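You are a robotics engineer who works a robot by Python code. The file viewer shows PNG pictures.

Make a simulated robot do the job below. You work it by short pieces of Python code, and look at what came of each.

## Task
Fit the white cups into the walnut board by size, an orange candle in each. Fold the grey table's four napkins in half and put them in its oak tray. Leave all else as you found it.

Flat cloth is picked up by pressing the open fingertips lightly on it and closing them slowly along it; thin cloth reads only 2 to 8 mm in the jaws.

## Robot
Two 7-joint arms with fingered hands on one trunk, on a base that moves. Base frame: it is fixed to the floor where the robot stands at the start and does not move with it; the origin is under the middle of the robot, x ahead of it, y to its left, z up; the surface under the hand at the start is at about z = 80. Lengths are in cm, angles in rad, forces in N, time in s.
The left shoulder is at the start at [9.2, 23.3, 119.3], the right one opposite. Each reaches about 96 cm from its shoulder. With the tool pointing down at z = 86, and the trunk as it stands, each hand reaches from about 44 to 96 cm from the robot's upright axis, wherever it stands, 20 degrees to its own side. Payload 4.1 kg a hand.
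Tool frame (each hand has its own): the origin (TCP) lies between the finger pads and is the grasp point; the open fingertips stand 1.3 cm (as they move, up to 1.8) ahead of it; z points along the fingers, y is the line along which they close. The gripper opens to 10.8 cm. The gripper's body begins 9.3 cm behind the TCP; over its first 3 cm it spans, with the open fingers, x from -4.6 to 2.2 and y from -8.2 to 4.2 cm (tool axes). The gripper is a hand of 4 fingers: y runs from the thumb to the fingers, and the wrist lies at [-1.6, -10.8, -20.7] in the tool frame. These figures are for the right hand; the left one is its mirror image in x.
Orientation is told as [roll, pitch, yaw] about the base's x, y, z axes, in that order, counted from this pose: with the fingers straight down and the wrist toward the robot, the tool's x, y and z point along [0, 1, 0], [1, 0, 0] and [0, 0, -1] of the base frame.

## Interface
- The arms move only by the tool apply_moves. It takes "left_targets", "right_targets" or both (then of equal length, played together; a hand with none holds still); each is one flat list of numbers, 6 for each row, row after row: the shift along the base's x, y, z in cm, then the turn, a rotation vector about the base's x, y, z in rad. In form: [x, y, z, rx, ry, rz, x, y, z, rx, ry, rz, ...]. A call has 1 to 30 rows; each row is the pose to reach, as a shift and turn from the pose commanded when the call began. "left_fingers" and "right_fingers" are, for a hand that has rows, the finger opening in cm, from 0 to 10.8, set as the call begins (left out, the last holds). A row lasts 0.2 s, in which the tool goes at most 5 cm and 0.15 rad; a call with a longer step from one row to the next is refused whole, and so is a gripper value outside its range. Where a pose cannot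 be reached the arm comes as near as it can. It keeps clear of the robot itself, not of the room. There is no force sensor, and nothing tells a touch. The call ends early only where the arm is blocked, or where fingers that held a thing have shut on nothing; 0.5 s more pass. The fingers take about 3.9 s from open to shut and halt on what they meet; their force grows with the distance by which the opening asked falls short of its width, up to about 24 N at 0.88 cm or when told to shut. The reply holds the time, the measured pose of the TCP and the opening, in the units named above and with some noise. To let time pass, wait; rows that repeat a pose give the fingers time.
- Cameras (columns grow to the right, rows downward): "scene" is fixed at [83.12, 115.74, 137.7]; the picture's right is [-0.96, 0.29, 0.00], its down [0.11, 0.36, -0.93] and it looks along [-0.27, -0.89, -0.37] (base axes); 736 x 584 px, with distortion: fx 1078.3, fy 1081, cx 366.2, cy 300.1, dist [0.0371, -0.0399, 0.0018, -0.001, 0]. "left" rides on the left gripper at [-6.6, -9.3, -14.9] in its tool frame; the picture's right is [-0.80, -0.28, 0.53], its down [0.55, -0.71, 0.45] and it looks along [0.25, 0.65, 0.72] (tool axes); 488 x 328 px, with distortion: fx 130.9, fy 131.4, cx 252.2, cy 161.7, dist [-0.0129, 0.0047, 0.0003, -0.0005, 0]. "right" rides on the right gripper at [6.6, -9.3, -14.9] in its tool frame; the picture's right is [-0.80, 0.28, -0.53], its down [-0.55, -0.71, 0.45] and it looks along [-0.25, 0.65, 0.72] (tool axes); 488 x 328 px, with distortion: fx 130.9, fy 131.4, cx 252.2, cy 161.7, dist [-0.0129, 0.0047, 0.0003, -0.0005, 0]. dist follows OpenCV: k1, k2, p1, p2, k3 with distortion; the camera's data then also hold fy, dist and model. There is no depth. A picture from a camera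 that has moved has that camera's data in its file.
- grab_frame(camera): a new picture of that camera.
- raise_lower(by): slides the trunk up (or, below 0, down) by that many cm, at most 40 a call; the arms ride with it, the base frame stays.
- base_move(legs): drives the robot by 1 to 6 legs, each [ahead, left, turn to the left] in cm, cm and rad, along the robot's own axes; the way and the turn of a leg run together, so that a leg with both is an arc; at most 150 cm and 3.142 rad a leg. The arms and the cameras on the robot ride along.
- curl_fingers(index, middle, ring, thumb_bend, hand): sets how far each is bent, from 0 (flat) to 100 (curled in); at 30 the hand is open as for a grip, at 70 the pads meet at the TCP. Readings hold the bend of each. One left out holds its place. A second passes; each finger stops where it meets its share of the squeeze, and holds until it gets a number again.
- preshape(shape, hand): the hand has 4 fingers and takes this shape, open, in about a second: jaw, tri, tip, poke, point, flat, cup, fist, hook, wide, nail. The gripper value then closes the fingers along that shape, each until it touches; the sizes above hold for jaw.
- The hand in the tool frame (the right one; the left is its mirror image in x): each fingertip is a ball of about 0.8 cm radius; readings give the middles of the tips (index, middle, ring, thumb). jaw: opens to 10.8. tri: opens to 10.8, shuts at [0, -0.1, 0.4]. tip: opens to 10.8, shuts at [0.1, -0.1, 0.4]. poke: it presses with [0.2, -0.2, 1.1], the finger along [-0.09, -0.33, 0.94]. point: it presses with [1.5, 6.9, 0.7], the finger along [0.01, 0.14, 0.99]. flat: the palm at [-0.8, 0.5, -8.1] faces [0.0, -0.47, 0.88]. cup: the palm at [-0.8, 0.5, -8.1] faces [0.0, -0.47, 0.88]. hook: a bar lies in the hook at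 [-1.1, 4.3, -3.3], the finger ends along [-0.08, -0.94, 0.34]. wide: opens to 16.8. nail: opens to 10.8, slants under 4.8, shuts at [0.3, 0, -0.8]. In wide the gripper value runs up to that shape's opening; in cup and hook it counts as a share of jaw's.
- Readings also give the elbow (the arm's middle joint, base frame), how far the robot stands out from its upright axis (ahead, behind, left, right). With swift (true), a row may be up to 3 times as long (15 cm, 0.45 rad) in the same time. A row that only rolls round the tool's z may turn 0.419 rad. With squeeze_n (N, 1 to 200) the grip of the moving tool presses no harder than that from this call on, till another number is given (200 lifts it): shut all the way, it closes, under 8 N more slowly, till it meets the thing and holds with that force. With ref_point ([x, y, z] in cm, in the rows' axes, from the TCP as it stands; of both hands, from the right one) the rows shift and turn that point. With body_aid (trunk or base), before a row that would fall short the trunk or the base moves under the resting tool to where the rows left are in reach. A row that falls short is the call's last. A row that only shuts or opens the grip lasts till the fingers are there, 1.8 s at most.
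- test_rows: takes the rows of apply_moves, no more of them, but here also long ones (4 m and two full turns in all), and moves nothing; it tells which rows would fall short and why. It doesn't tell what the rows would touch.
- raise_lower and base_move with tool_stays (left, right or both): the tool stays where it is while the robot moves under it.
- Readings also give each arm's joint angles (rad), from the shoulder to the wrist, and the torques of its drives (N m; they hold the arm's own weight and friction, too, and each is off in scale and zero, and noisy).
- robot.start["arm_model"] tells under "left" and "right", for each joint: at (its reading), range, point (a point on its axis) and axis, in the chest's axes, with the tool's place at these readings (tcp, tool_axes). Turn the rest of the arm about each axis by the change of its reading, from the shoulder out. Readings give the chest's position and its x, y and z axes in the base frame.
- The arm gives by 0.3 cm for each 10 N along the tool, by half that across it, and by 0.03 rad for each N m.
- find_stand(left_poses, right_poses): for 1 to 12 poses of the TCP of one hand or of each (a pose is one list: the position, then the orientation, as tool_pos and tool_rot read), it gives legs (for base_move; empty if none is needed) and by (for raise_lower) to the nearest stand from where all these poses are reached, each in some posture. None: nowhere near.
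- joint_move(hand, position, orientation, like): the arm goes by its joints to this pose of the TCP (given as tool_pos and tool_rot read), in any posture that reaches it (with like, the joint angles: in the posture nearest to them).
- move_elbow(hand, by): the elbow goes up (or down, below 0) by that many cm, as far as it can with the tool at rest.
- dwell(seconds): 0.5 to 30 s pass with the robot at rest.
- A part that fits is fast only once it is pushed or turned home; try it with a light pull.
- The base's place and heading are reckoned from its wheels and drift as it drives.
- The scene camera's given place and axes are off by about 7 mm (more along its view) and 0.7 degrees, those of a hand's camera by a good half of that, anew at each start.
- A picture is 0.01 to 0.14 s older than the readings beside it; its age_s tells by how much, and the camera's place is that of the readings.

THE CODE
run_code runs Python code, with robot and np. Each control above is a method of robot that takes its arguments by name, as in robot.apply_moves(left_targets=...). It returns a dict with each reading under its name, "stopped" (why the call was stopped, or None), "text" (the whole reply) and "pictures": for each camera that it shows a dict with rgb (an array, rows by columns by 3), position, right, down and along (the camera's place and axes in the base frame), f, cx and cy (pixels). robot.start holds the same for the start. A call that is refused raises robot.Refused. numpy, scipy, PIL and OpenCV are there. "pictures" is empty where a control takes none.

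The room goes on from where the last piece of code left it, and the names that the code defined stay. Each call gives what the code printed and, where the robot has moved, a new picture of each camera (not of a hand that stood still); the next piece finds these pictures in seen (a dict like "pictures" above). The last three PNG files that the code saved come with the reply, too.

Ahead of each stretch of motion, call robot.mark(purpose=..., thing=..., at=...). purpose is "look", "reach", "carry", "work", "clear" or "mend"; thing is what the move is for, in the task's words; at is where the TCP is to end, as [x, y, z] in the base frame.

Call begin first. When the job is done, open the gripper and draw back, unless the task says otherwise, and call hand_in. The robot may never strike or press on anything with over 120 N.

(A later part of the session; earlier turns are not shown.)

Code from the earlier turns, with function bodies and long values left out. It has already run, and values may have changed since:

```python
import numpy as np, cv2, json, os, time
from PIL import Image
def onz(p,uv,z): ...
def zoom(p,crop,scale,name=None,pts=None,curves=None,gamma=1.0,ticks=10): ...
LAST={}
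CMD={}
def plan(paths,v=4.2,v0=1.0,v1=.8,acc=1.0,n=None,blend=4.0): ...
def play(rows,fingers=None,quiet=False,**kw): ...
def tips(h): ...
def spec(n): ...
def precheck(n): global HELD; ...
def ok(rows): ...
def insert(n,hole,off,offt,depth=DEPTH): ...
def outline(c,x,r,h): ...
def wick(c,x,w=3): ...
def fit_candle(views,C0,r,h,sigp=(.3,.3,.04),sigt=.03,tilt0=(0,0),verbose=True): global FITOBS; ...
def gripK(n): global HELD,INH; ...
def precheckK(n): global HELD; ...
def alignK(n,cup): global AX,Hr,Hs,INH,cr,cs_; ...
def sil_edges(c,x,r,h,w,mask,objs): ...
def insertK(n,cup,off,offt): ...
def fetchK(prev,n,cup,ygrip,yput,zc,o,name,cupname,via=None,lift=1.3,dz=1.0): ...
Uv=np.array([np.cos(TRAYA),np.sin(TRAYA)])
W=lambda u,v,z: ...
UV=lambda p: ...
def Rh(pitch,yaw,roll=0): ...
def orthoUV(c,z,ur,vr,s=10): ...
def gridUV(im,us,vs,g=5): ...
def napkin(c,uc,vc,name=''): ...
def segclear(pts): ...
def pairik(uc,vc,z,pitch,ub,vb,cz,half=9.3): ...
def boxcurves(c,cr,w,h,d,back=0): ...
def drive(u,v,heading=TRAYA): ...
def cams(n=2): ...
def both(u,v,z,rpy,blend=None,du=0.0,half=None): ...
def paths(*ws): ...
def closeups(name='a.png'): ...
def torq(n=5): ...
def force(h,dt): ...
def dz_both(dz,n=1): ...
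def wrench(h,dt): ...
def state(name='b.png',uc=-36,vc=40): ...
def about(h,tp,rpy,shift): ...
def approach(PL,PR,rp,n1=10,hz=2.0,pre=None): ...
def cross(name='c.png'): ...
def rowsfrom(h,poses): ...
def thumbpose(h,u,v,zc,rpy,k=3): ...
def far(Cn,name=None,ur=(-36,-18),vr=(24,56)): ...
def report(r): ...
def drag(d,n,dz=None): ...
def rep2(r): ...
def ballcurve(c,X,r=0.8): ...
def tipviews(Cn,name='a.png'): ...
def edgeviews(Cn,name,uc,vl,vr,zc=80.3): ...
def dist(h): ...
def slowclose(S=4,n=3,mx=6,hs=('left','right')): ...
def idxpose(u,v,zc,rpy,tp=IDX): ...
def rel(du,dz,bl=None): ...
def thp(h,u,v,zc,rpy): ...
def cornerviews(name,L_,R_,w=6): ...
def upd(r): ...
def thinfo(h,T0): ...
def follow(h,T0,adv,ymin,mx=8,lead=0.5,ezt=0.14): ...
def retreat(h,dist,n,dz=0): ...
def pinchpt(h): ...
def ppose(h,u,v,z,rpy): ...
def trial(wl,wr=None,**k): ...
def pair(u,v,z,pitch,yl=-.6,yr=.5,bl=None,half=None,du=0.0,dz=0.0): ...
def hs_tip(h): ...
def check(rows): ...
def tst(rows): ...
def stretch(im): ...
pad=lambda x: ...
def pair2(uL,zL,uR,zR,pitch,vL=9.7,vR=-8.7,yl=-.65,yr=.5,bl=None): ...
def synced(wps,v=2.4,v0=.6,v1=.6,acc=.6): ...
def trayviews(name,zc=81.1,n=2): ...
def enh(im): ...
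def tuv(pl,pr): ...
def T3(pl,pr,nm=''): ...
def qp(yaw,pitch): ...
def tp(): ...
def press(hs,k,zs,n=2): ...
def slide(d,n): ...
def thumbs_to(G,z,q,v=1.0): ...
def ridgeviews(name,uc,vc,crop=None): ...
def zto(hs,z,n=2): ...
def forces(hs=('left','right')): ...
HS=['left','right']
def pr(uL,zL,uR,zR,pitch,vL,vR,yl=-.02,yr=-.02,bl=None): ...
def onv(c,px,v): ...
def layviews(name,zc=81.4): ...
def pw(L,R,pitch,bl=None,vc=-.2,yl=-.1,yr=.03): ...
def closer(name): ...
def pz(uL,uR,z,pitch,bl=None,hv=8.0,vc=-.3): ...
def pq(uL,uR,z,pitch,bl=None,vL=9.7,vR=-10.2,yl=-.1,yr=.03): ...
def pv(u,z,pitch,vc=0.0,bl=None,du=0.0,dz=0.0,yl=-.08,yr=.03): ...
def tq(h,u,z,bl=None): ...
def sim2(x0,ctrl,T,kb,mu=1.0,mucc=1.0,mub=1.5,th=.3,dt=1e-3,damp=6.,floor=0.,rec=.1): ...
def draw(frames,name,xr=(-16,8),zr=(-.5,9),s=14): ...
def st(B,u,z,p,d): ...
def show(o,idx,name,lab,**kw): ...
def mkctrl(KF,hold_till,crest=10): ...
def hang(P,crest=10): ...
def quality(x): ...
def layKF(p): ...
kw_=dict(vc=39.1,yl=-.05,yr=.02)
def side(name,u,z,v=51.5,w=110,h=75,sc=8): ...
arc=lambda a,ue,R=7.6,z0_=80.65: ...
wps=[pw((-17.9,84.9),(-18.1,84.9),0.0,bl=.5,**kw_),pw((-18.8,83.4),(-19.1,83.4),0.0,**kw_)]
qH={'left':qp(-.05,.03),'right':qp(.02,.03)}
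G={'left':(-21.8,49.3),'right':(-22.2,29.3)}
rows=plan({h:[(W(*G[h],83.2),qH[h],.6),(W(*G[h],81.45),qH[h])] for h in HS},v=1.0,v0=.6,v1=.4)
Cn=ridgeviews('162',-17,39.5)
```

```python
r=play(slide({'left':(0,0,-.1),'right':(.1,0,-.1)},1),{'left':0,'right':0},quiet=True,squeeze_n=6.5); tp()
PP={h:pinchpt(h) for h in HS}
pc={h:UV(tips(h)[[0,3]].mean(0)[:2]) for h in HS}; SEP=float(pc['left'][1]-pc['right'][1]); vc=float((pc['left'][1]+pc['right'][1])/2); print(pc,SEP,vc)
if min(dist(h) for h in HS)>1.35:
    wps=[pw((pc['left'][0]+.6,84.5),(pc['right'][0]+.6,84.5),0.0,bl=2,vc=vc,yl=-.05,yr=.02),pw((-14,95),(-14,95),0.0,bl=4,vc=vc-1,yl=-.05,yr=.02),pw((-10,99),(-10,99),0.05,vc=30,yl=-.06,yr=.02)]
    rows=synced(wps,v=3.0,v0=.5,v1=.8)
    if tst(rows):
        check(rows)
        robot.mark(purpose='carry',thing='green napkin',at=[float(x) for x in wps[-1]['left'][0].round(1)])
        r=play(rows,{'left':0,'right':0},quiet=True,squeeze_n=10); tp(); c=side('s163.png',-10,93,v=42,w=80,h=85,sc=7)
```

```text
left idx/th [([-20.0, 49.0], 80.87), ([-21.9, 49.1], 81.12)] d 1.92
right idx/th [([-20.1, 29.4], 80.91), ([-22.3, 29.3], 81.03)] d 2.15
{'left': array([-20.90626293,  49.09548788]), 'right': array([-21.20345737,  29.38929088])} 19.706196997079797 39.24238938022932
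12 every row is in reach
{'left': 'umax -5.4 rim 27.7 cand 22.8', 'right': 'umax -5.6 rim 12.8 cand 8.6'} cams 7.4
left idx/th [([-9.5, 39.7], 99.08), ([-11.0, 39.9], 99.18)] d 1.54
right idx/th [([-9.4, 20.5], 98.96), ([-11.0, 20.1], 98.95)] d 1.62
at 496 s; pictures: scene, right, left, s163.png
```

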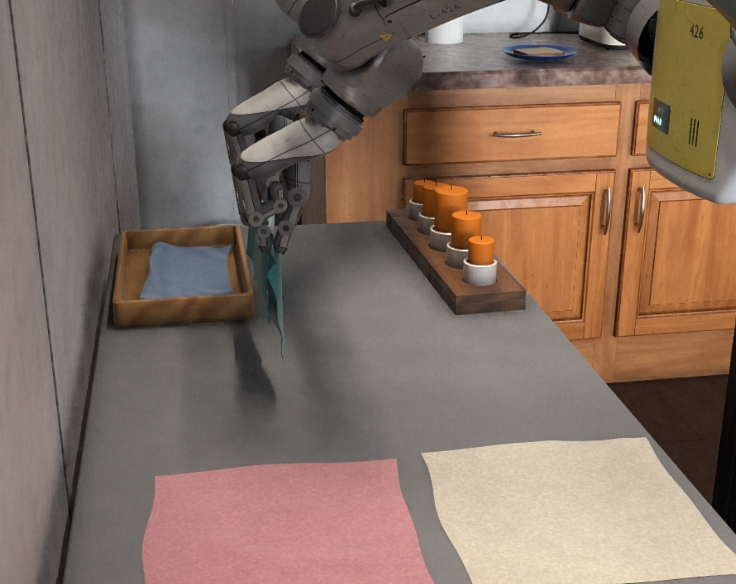

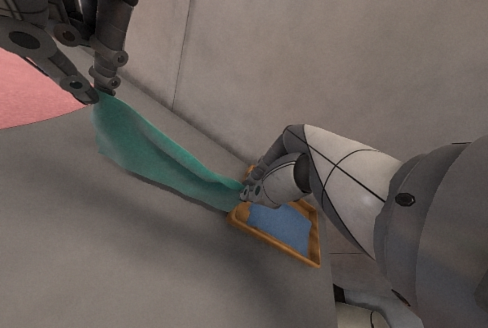

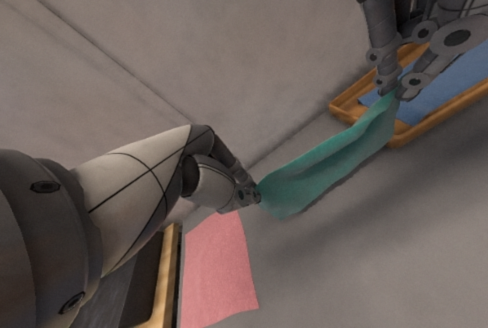

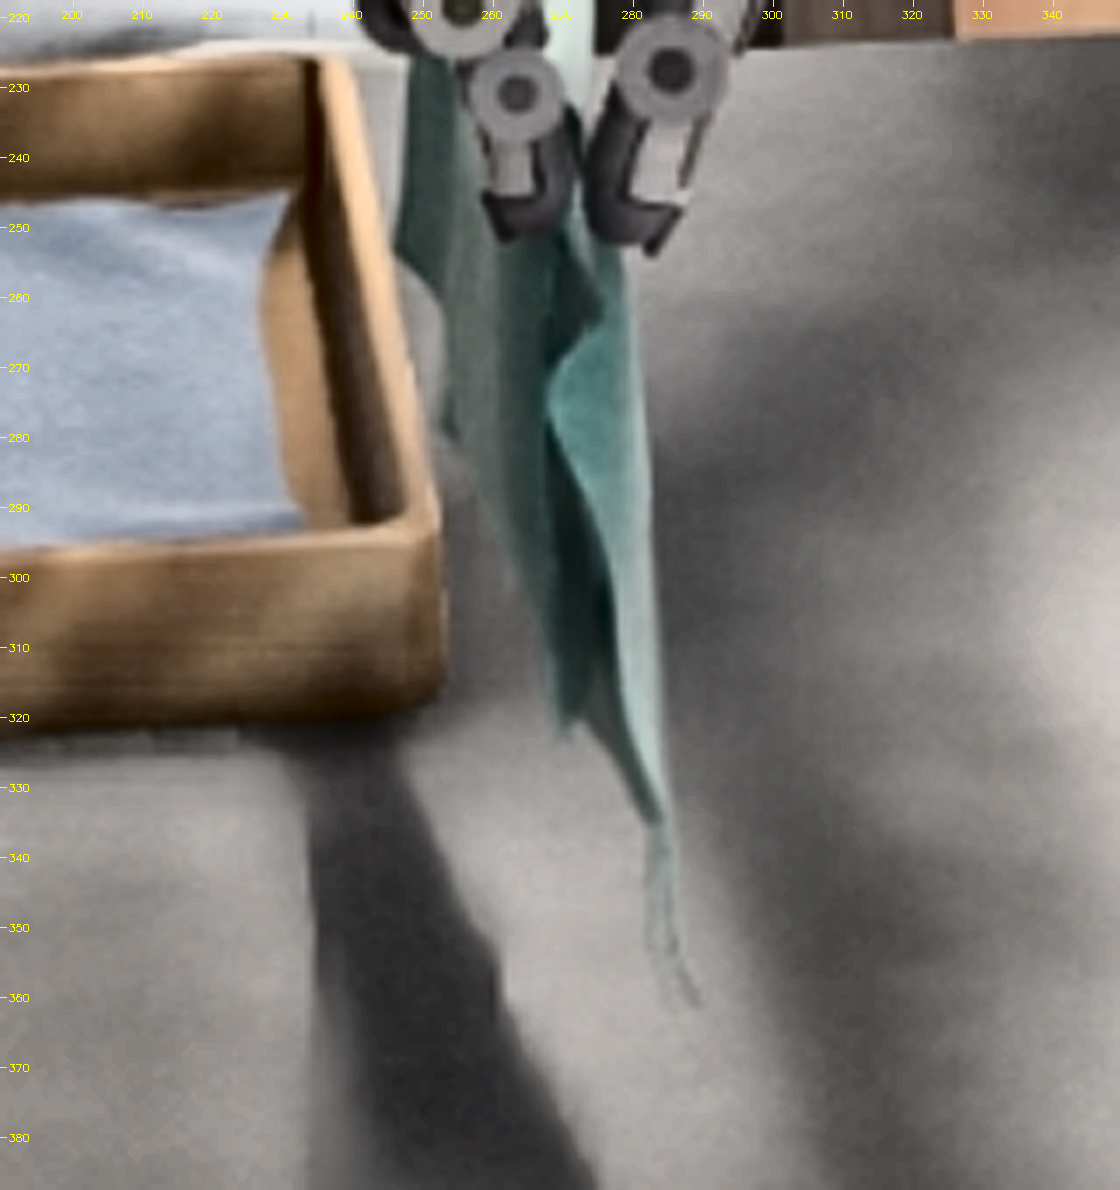

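```python
for nm,px,v in (('crest',(272,233),42),('short L',(269.5,323),42),('long L',(287,361),42.5),('short R',(246,253),17.8),('long R',(253,279),17.8)): print(nm,onv(c,px,v))
print({h:LAST[h+'_fingertips'] for h in HS})
Cn=cams(4); Cn['scene']=c; tipviews(Cn,'t163.png')
Image.fromarray(np.concatenate([enh(zoom(Cn['left'],(240,50,440,230),5,None,gamma=.8)),enh(zoom(Cn['right'],(60,50,260,230),5,None,gamma=.8))],1)).save('h163.png')
```

```text
crest [-10.38  42.   101.25]
short L [-9.78 42.   90.6 ]
long L [-11.6   42.5   85.96]
short R [-8.69 17.8  90.7 ]
long R [-9.48 17.8  86.95]
{'left': [[-0.19, 0.48, 0.53], [0.91, -0.36, -6.31], [2.72, -0.35, -7.16], [-0.13, -1.05, 0.36]], 'right': [[0.41, 0.69, 0.54], [-0.87, -0.34, -6.38], [-2.82, -0.55, -7.11], [0.05, -0.89, 0.48]]}
at 497 s; pictures: t163.png, h163.png
```

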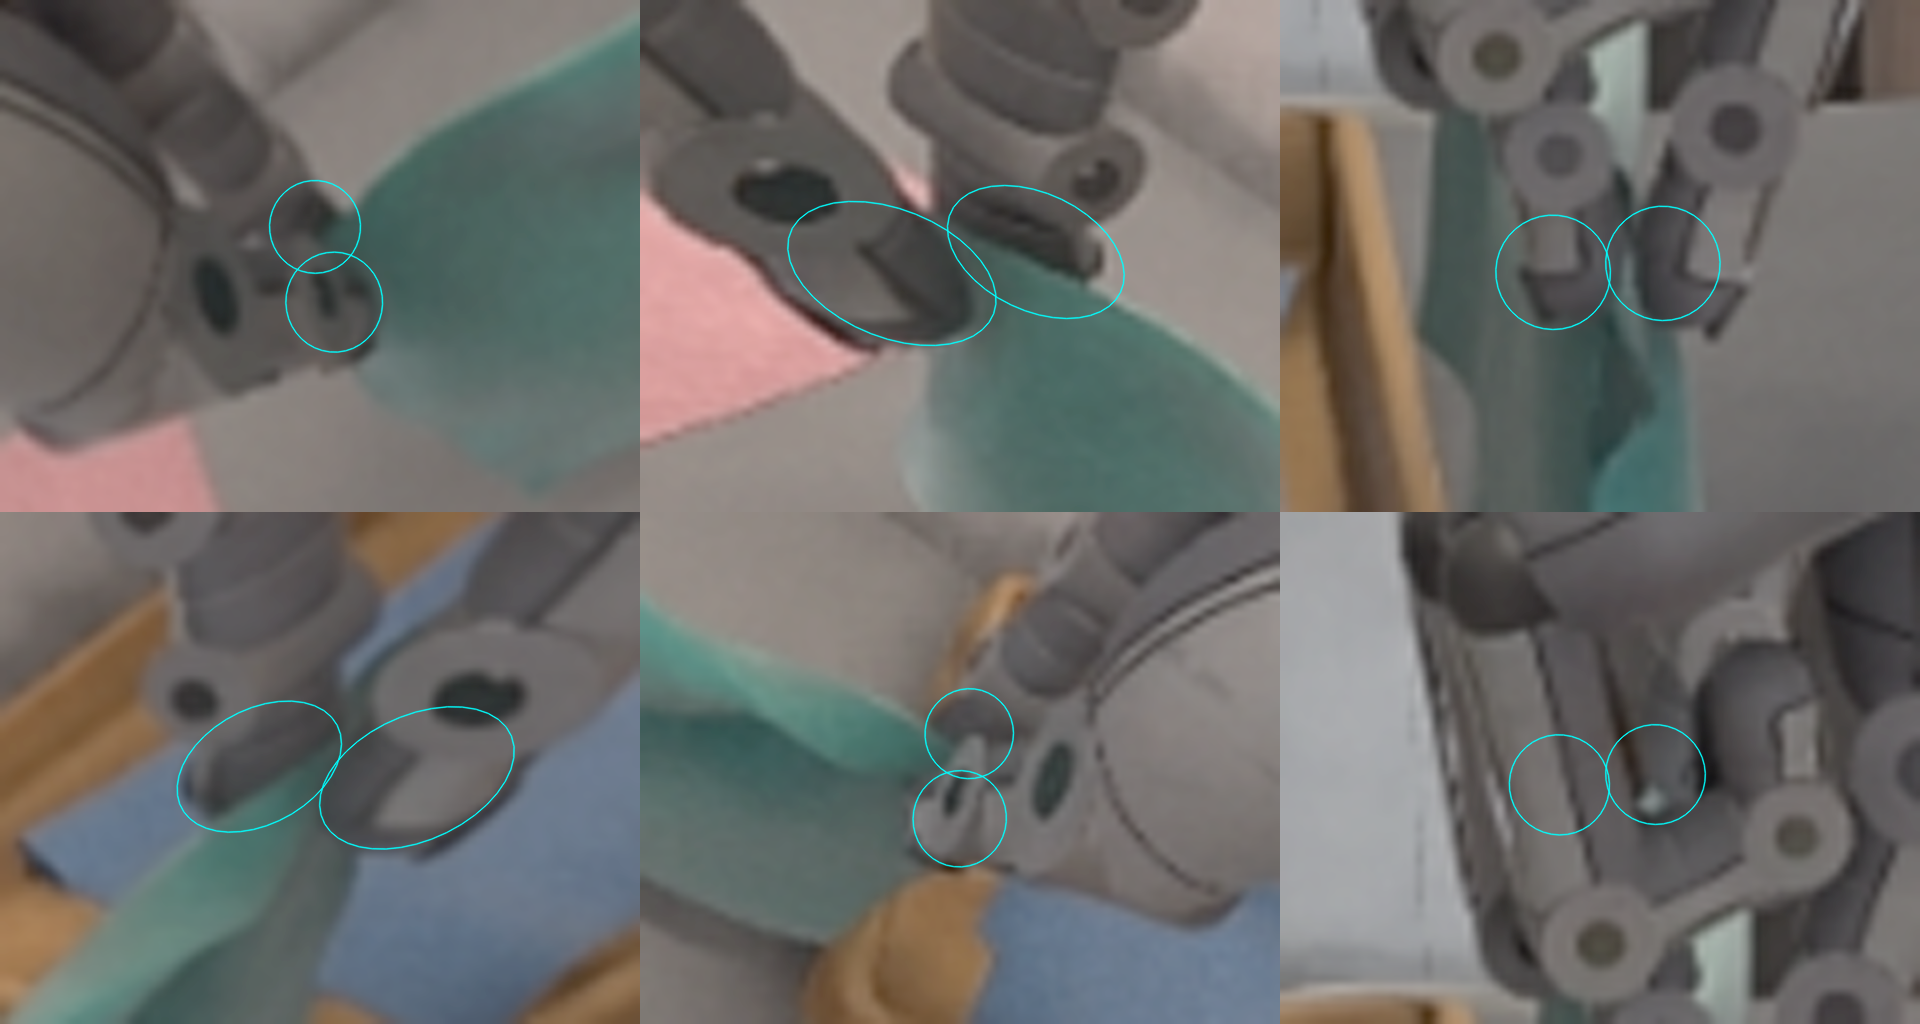

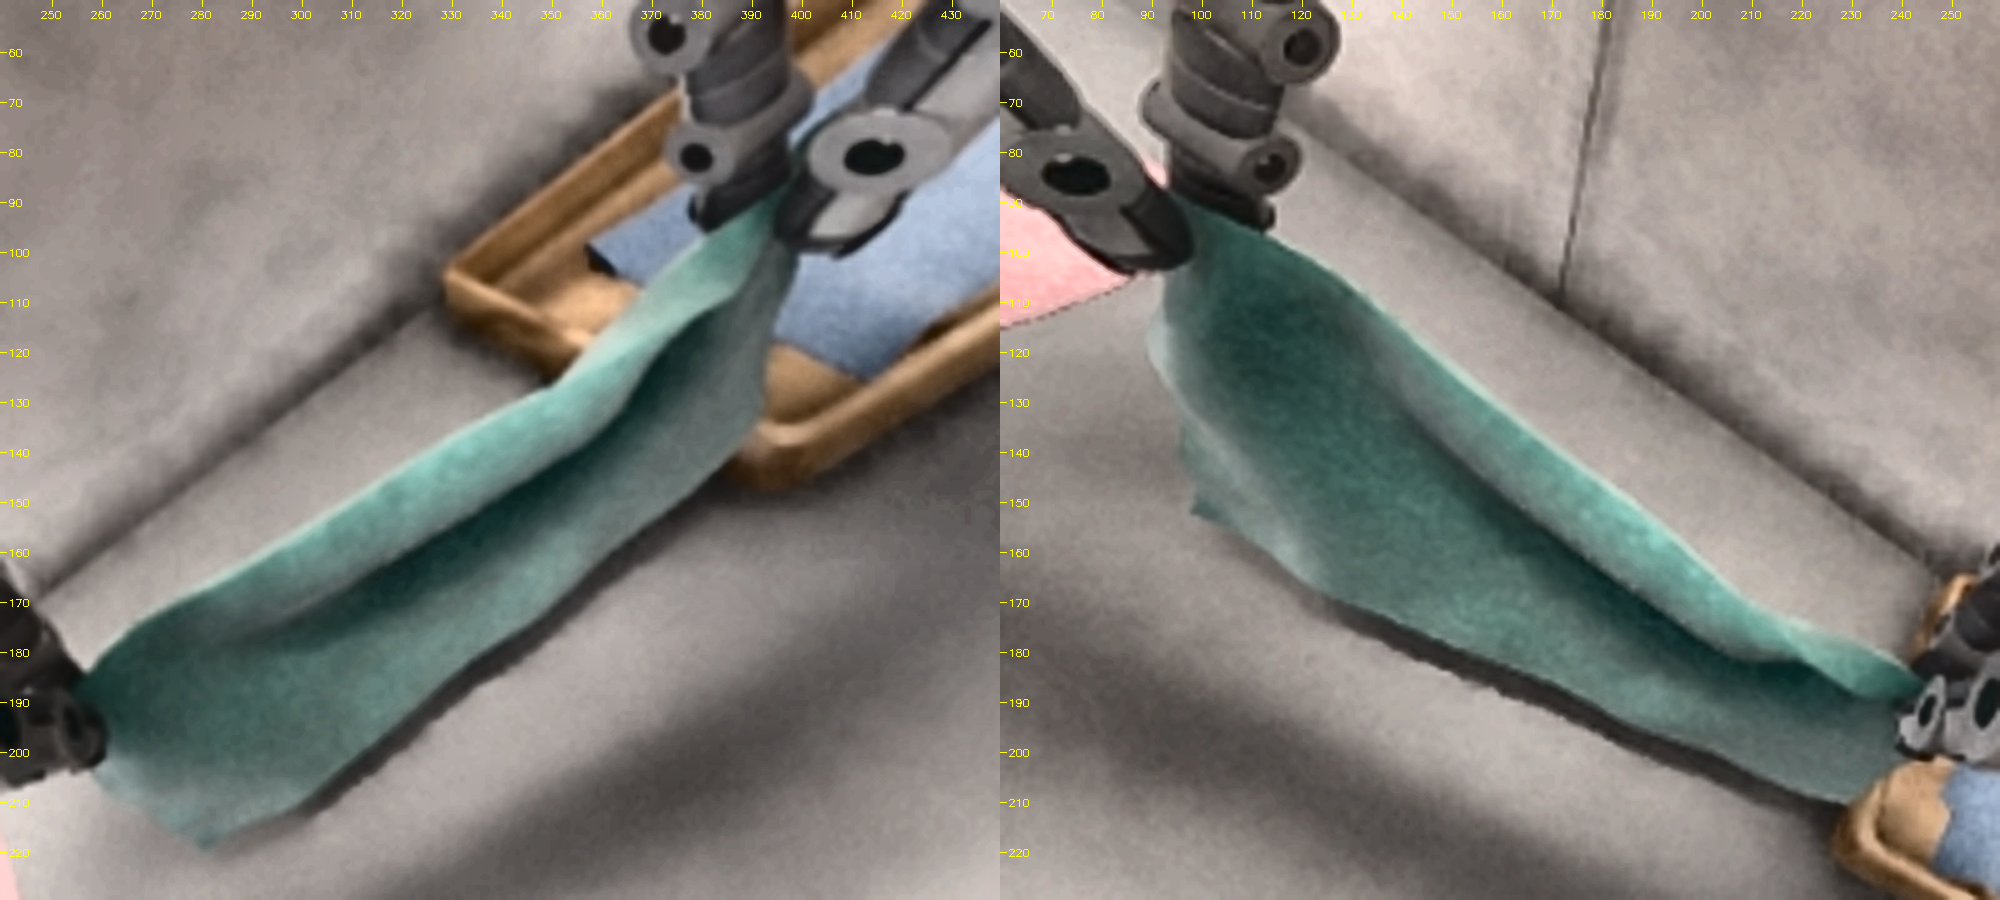

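```python
PP={h:pinchpt(h) for h in HS}; SEP=20.0
kt=dict(vc=-.4,yl=-.08,yr=.03)
wps=[pw((-3,99.6),(-3,99.6),.2,bl=4,vc=9,yl=-.08,yr=.03),pw((5.0,98.2),(5.0,97.8),.38,bl=2,**kt),pw((5.3,95.4),(5.3,94.6),.38,bl=1,**kt),pw((3.6,92.8),(3.8,92.4),.33,bl=1,**kt),pw((2.2,91.0),(2.6,91.0),.28,**kt)]
rows=synced(wps,v=3.2,v0=.8,v1=.5,acc=.45)
ok=tst(rows); check(rows)
```

```text
18 every row is in reach
{'left': 'umax 8.2 rim 7.7 cand 23.1', 'right': 'umax 8.0 rim 7.3 cand 23.1'} cams 7.5
at 497 s; pictures: scene
```

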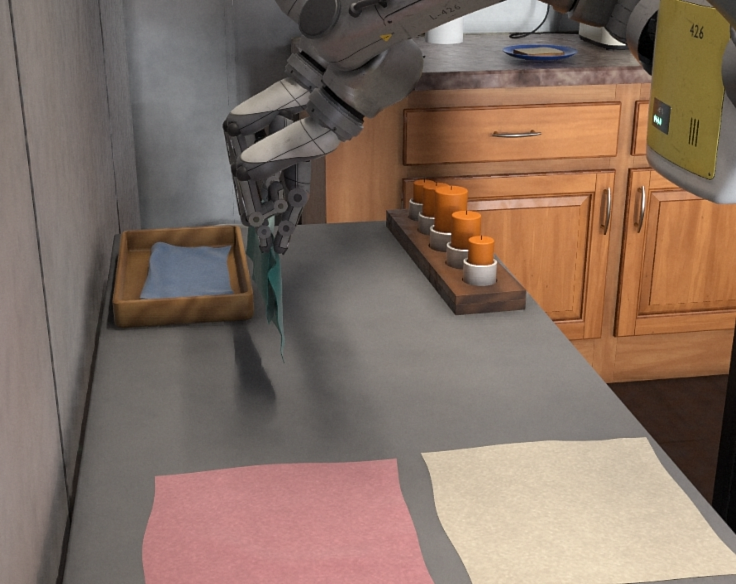

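```python
robot.mark(purpose='carry',thing='green napkin',at=[float(x) for x in wps[-1]['left'][0].round(1)])
r=play(rows,quiet=True); tp(); c=side('s164.png',1,86,v=8,w=75,h=60,sc=11)
Cn=cams(4)
Image.fromarray(np.concatenate([enh(zoom(Cn['left'],(220,50,450,260),4,None,gamma=.8)),enh(zoom(Cn['right'],(50,50,280,260),4,None,gamma=.8))],1)).save('h164.png')
```

```text
left idx/th [([3.0, 9.5], 91.21), ([1.5, 9.7], 90.95)] d 1.54
right idx/th [([3.2, -10.2], 91.26), ([1.7, -10.6], 90.88)] d 1.62
at 502 s; pictures: scene, right, left, s164.png, h164.png
```

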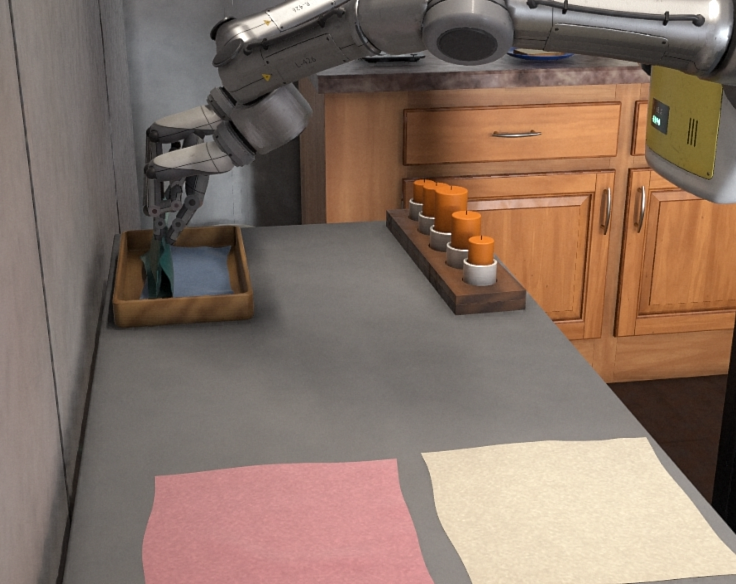

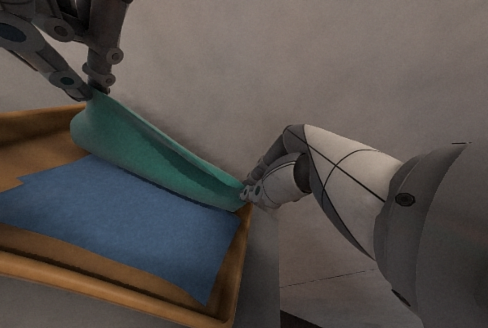

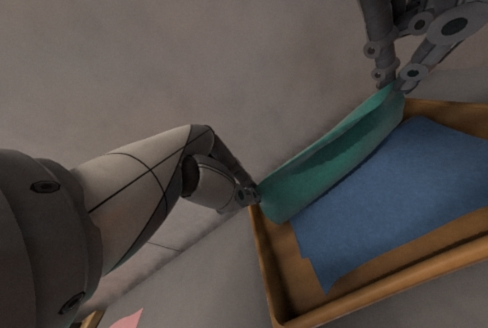

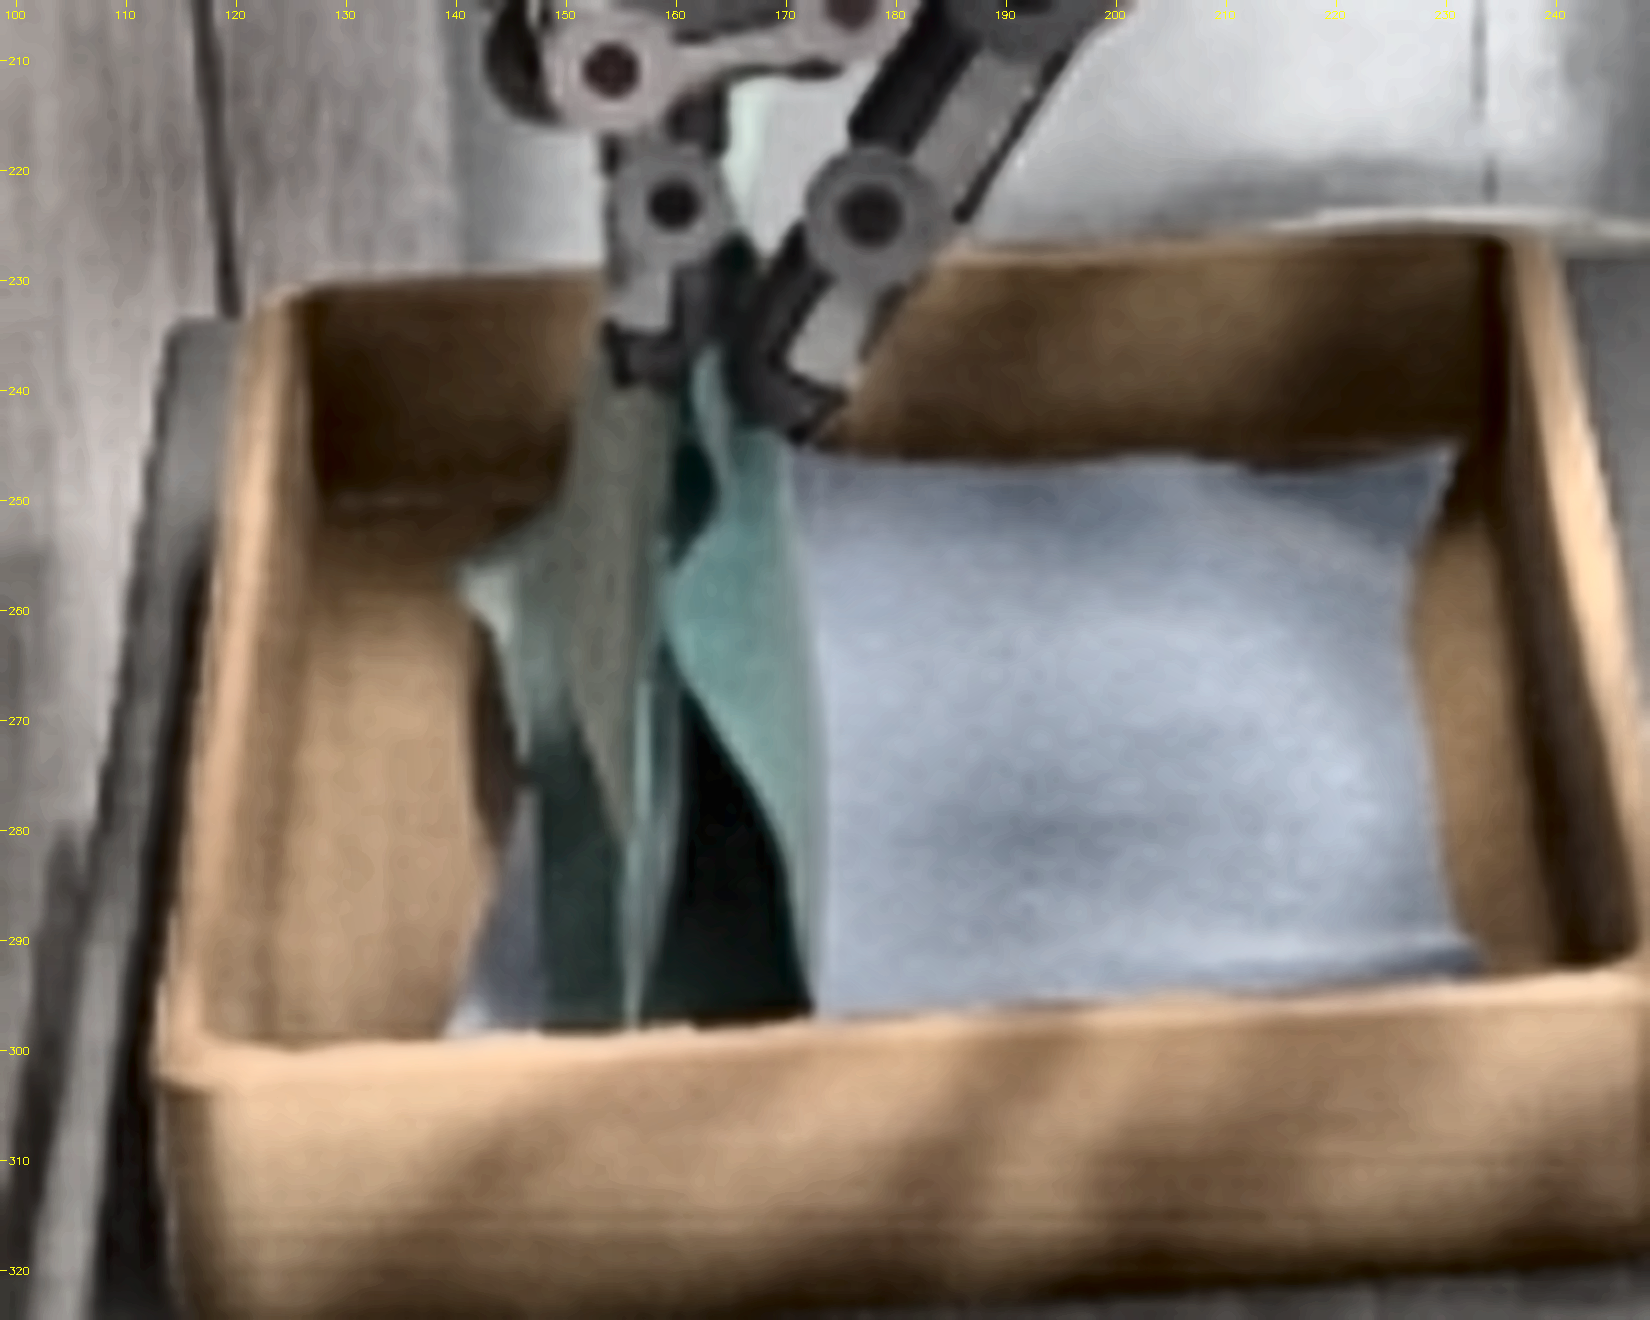

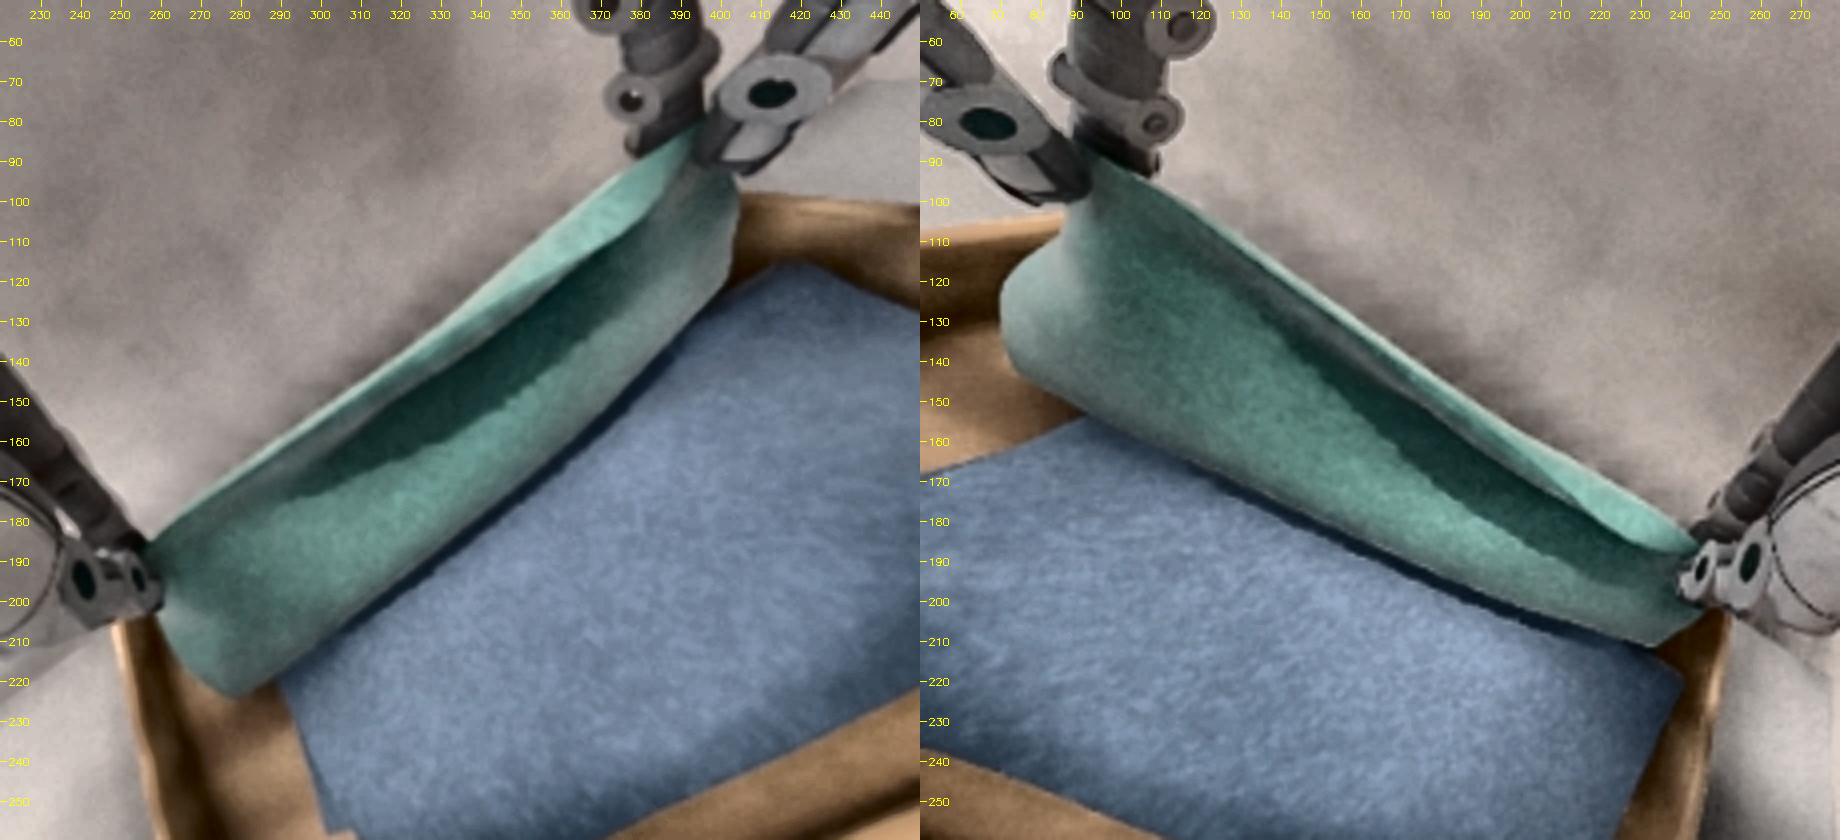

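```python
for nm,px,z in (('long L',(147.5,296),82.2),('long mid',(146.5,273),82.2),('long R',(140,256.5),81.6)):
    print(nm,UV(np.ravel(onz(c,np.array(px,float),z))[:2]).round(2))
for nm,px,v in (('short L',(156,298),11.5),('short mid',(152,272),0),('short R',(149,250),-12.5),('belly',(173,290),11.5)): print(nm,onv(c,px,v))
```

```text
long L [4.97 9.52]
long mid [ 5.3  -0.02]
long R [ 6.52 -9.44]
short L [ 3.74 11.5  82.59]
short mid [ 4.48 -0.   82.32]
short R [  5.19 -12.5   81.56]
belly [ 1.34 11.5  83.64]
at 502 s; pictures: none, as the robot has not moved
```

```python
wps=[pw((2.0,90.1),(2.4,90.0),.27,bl=.5,**kt),pw((.5,88.6),(1.0,88.5),.23,bl=.8,**kt),pw((-.9,86.8),(-.2,86.7),.19,bl=.8,**kt),pw((-2.0,84.9),(-1.2,84.9),.15,**kt)]
rows=synced(wps,v=1.3,v0=.5,v1=.4)
if tst(rows):
    check(rows)
    r=play(rows,quiet=True); tp(); c=side('s165.png',0,85,v=8,w=75,h=60,sc=11)
    Cn=cams(4)
    Image.fromarray(np.concatenate([gridUV(*(lambda t:(enh(t[0]),t[1],t[2]))(orthoUV(Cn[k],82.2,(-10,10),(-16,16),28)),g=2) for k in HS],1)).save('o165.png')
```

```text
7 every row is in reach
{'left': 'umax 5.6 rim 4.1 cand 19.4', 'right': 'umax 5.8 rim 3.5 cand 19.8'} cams 8.2
left idx/th [([-1.2, 9.5], 84.97), ([-2.7, 9.7], 84.9)] d 1.54
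right idx/th [([-0.5, -10.2], 85.02), ([-2.1, -10.6], 84.84)] d 1.62
at 504 s; pictures: scene, right, left, s165.png, o165.png
```

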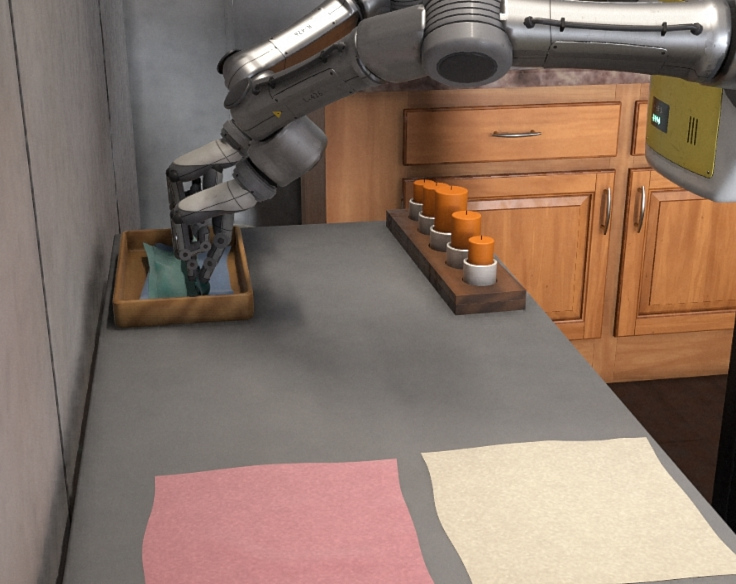

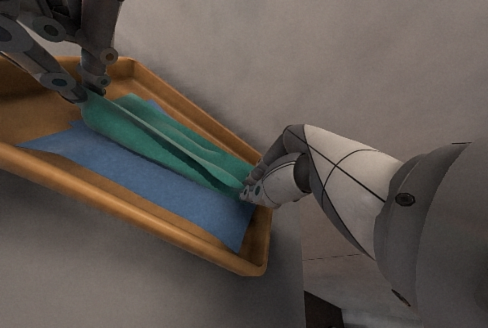

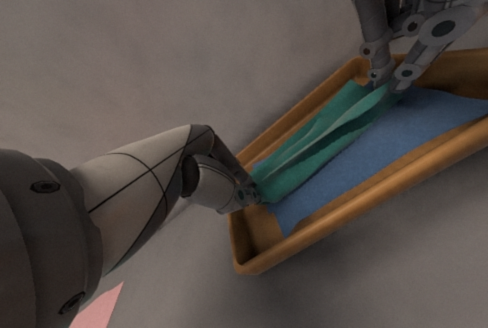

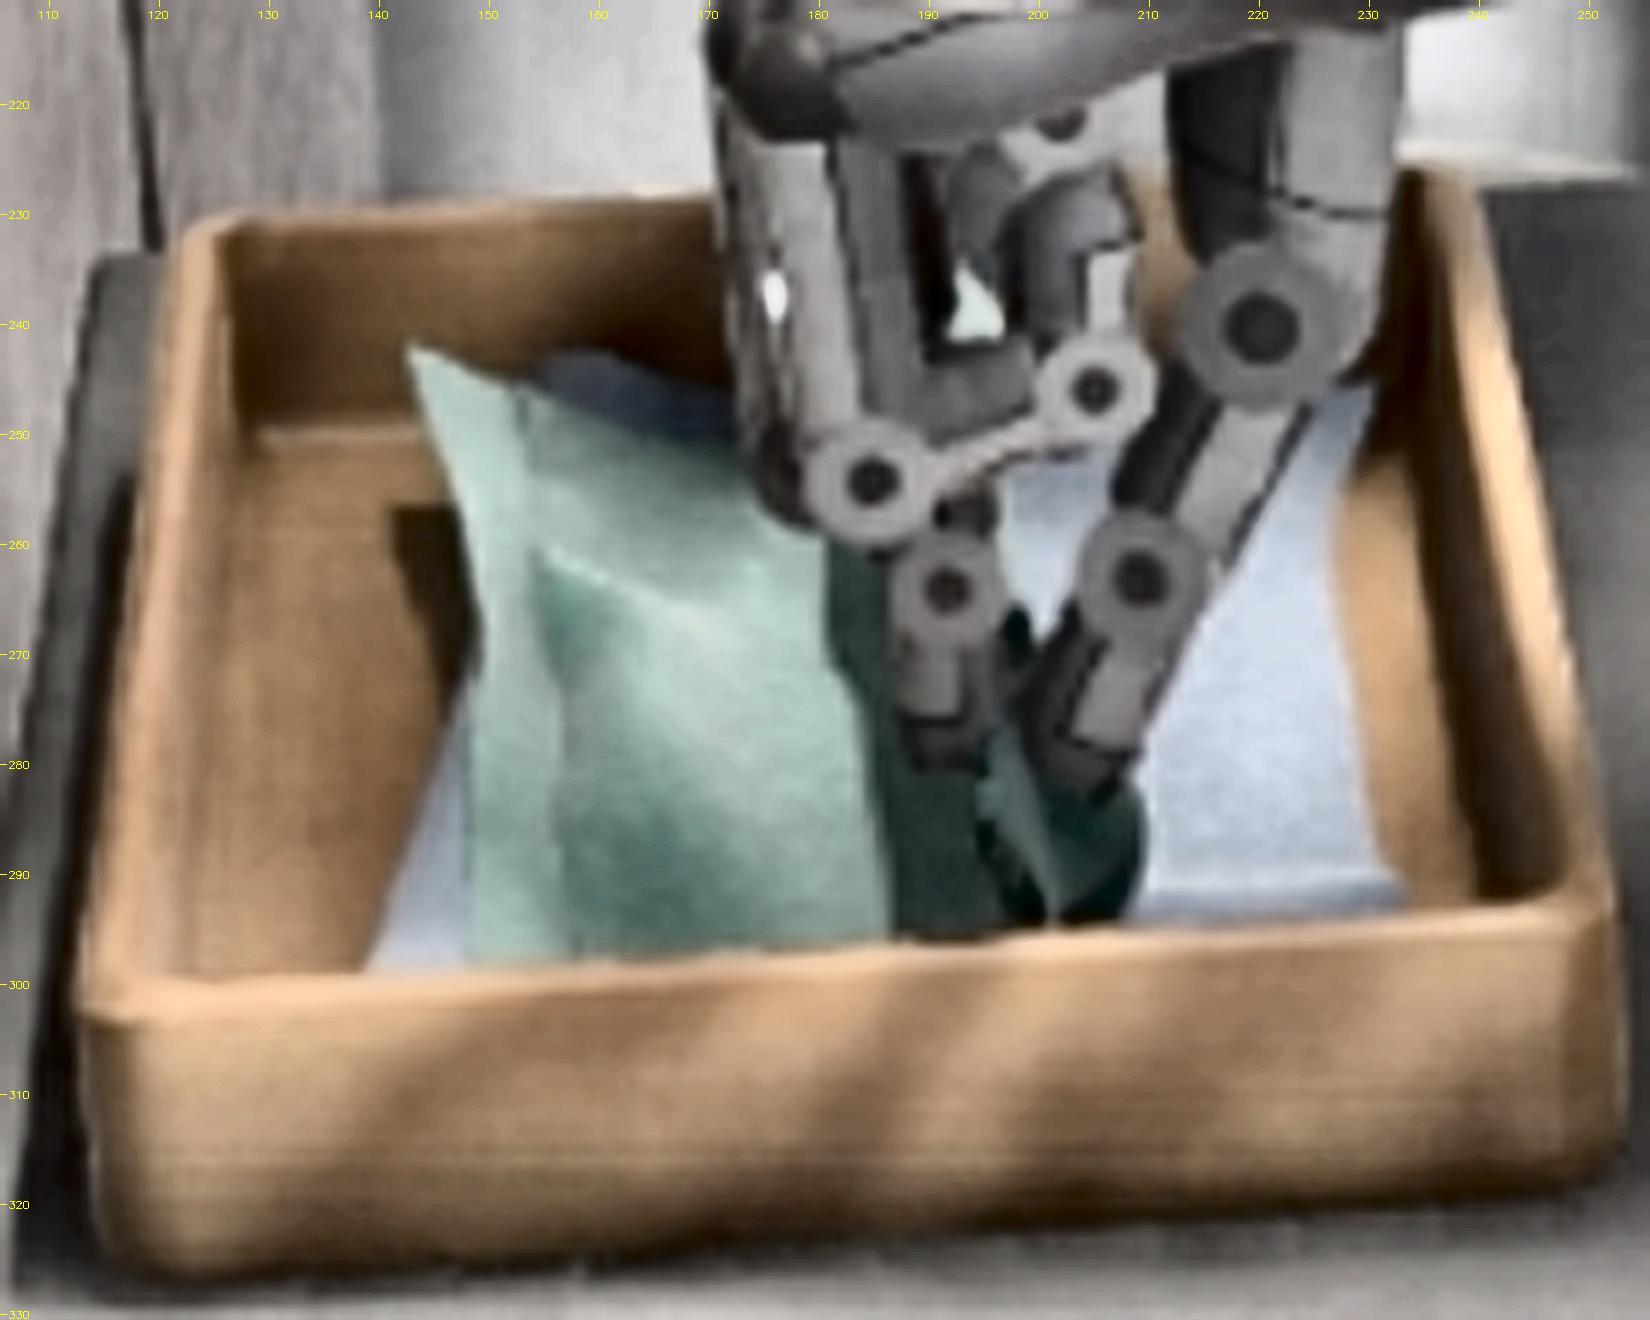

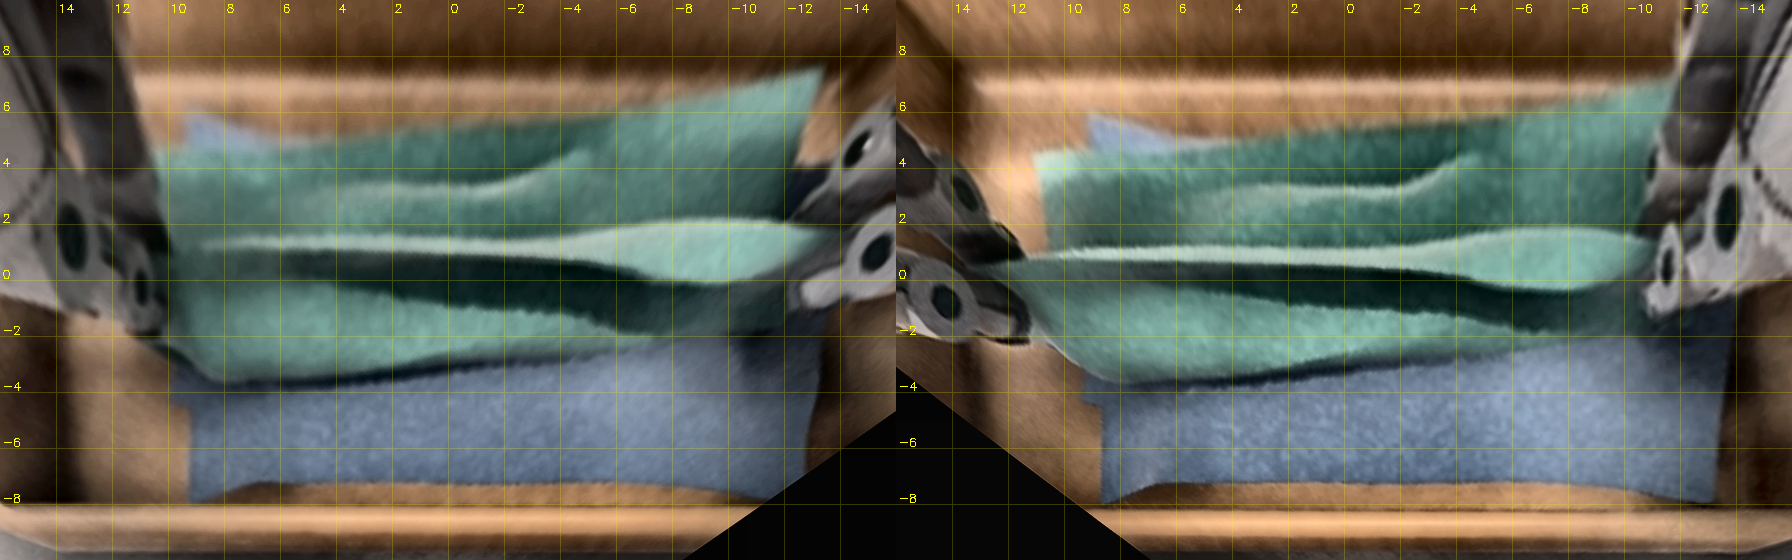

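```python
robot.mark(purpose='clear',thing='green napkin',at=[float(x) for x in (CMD['left'][0]+np.r_[-.8*Uv,0]).round(1)])
r=play(slide({'left':(-.8,0,0),'right':(-.8,0,-.1)},4),{'left':5,'right':5},quiet=True,squeeze_n=200); tp(); c=side('s166.png',0,85,v=8,w=75,h=60,sc=11)
Cn=cams(4)
def oview(Cn,name,z=82.2): Image.fromarray(np.concatenate([gridUV(*(lambda t:(enh(t[0]),t[1],t[2]))(orthoUV(Cn[k],z,(-10,10),(-16,16),28)),g=2) for k in HS],1)).save(name)
oview(Cn,'o166.png')
```

```text
left idx/th [([0.8, 9.5], 85.46), ([-5.6, 10.4], 84.54)] d 6.49
right idx/th [([1.2, -10.5], 85.42), ([-5.3, -11.0], 84.52)] d 6.55
at 505 s; pictures: scene, right, left, s166.png, o166.png
```

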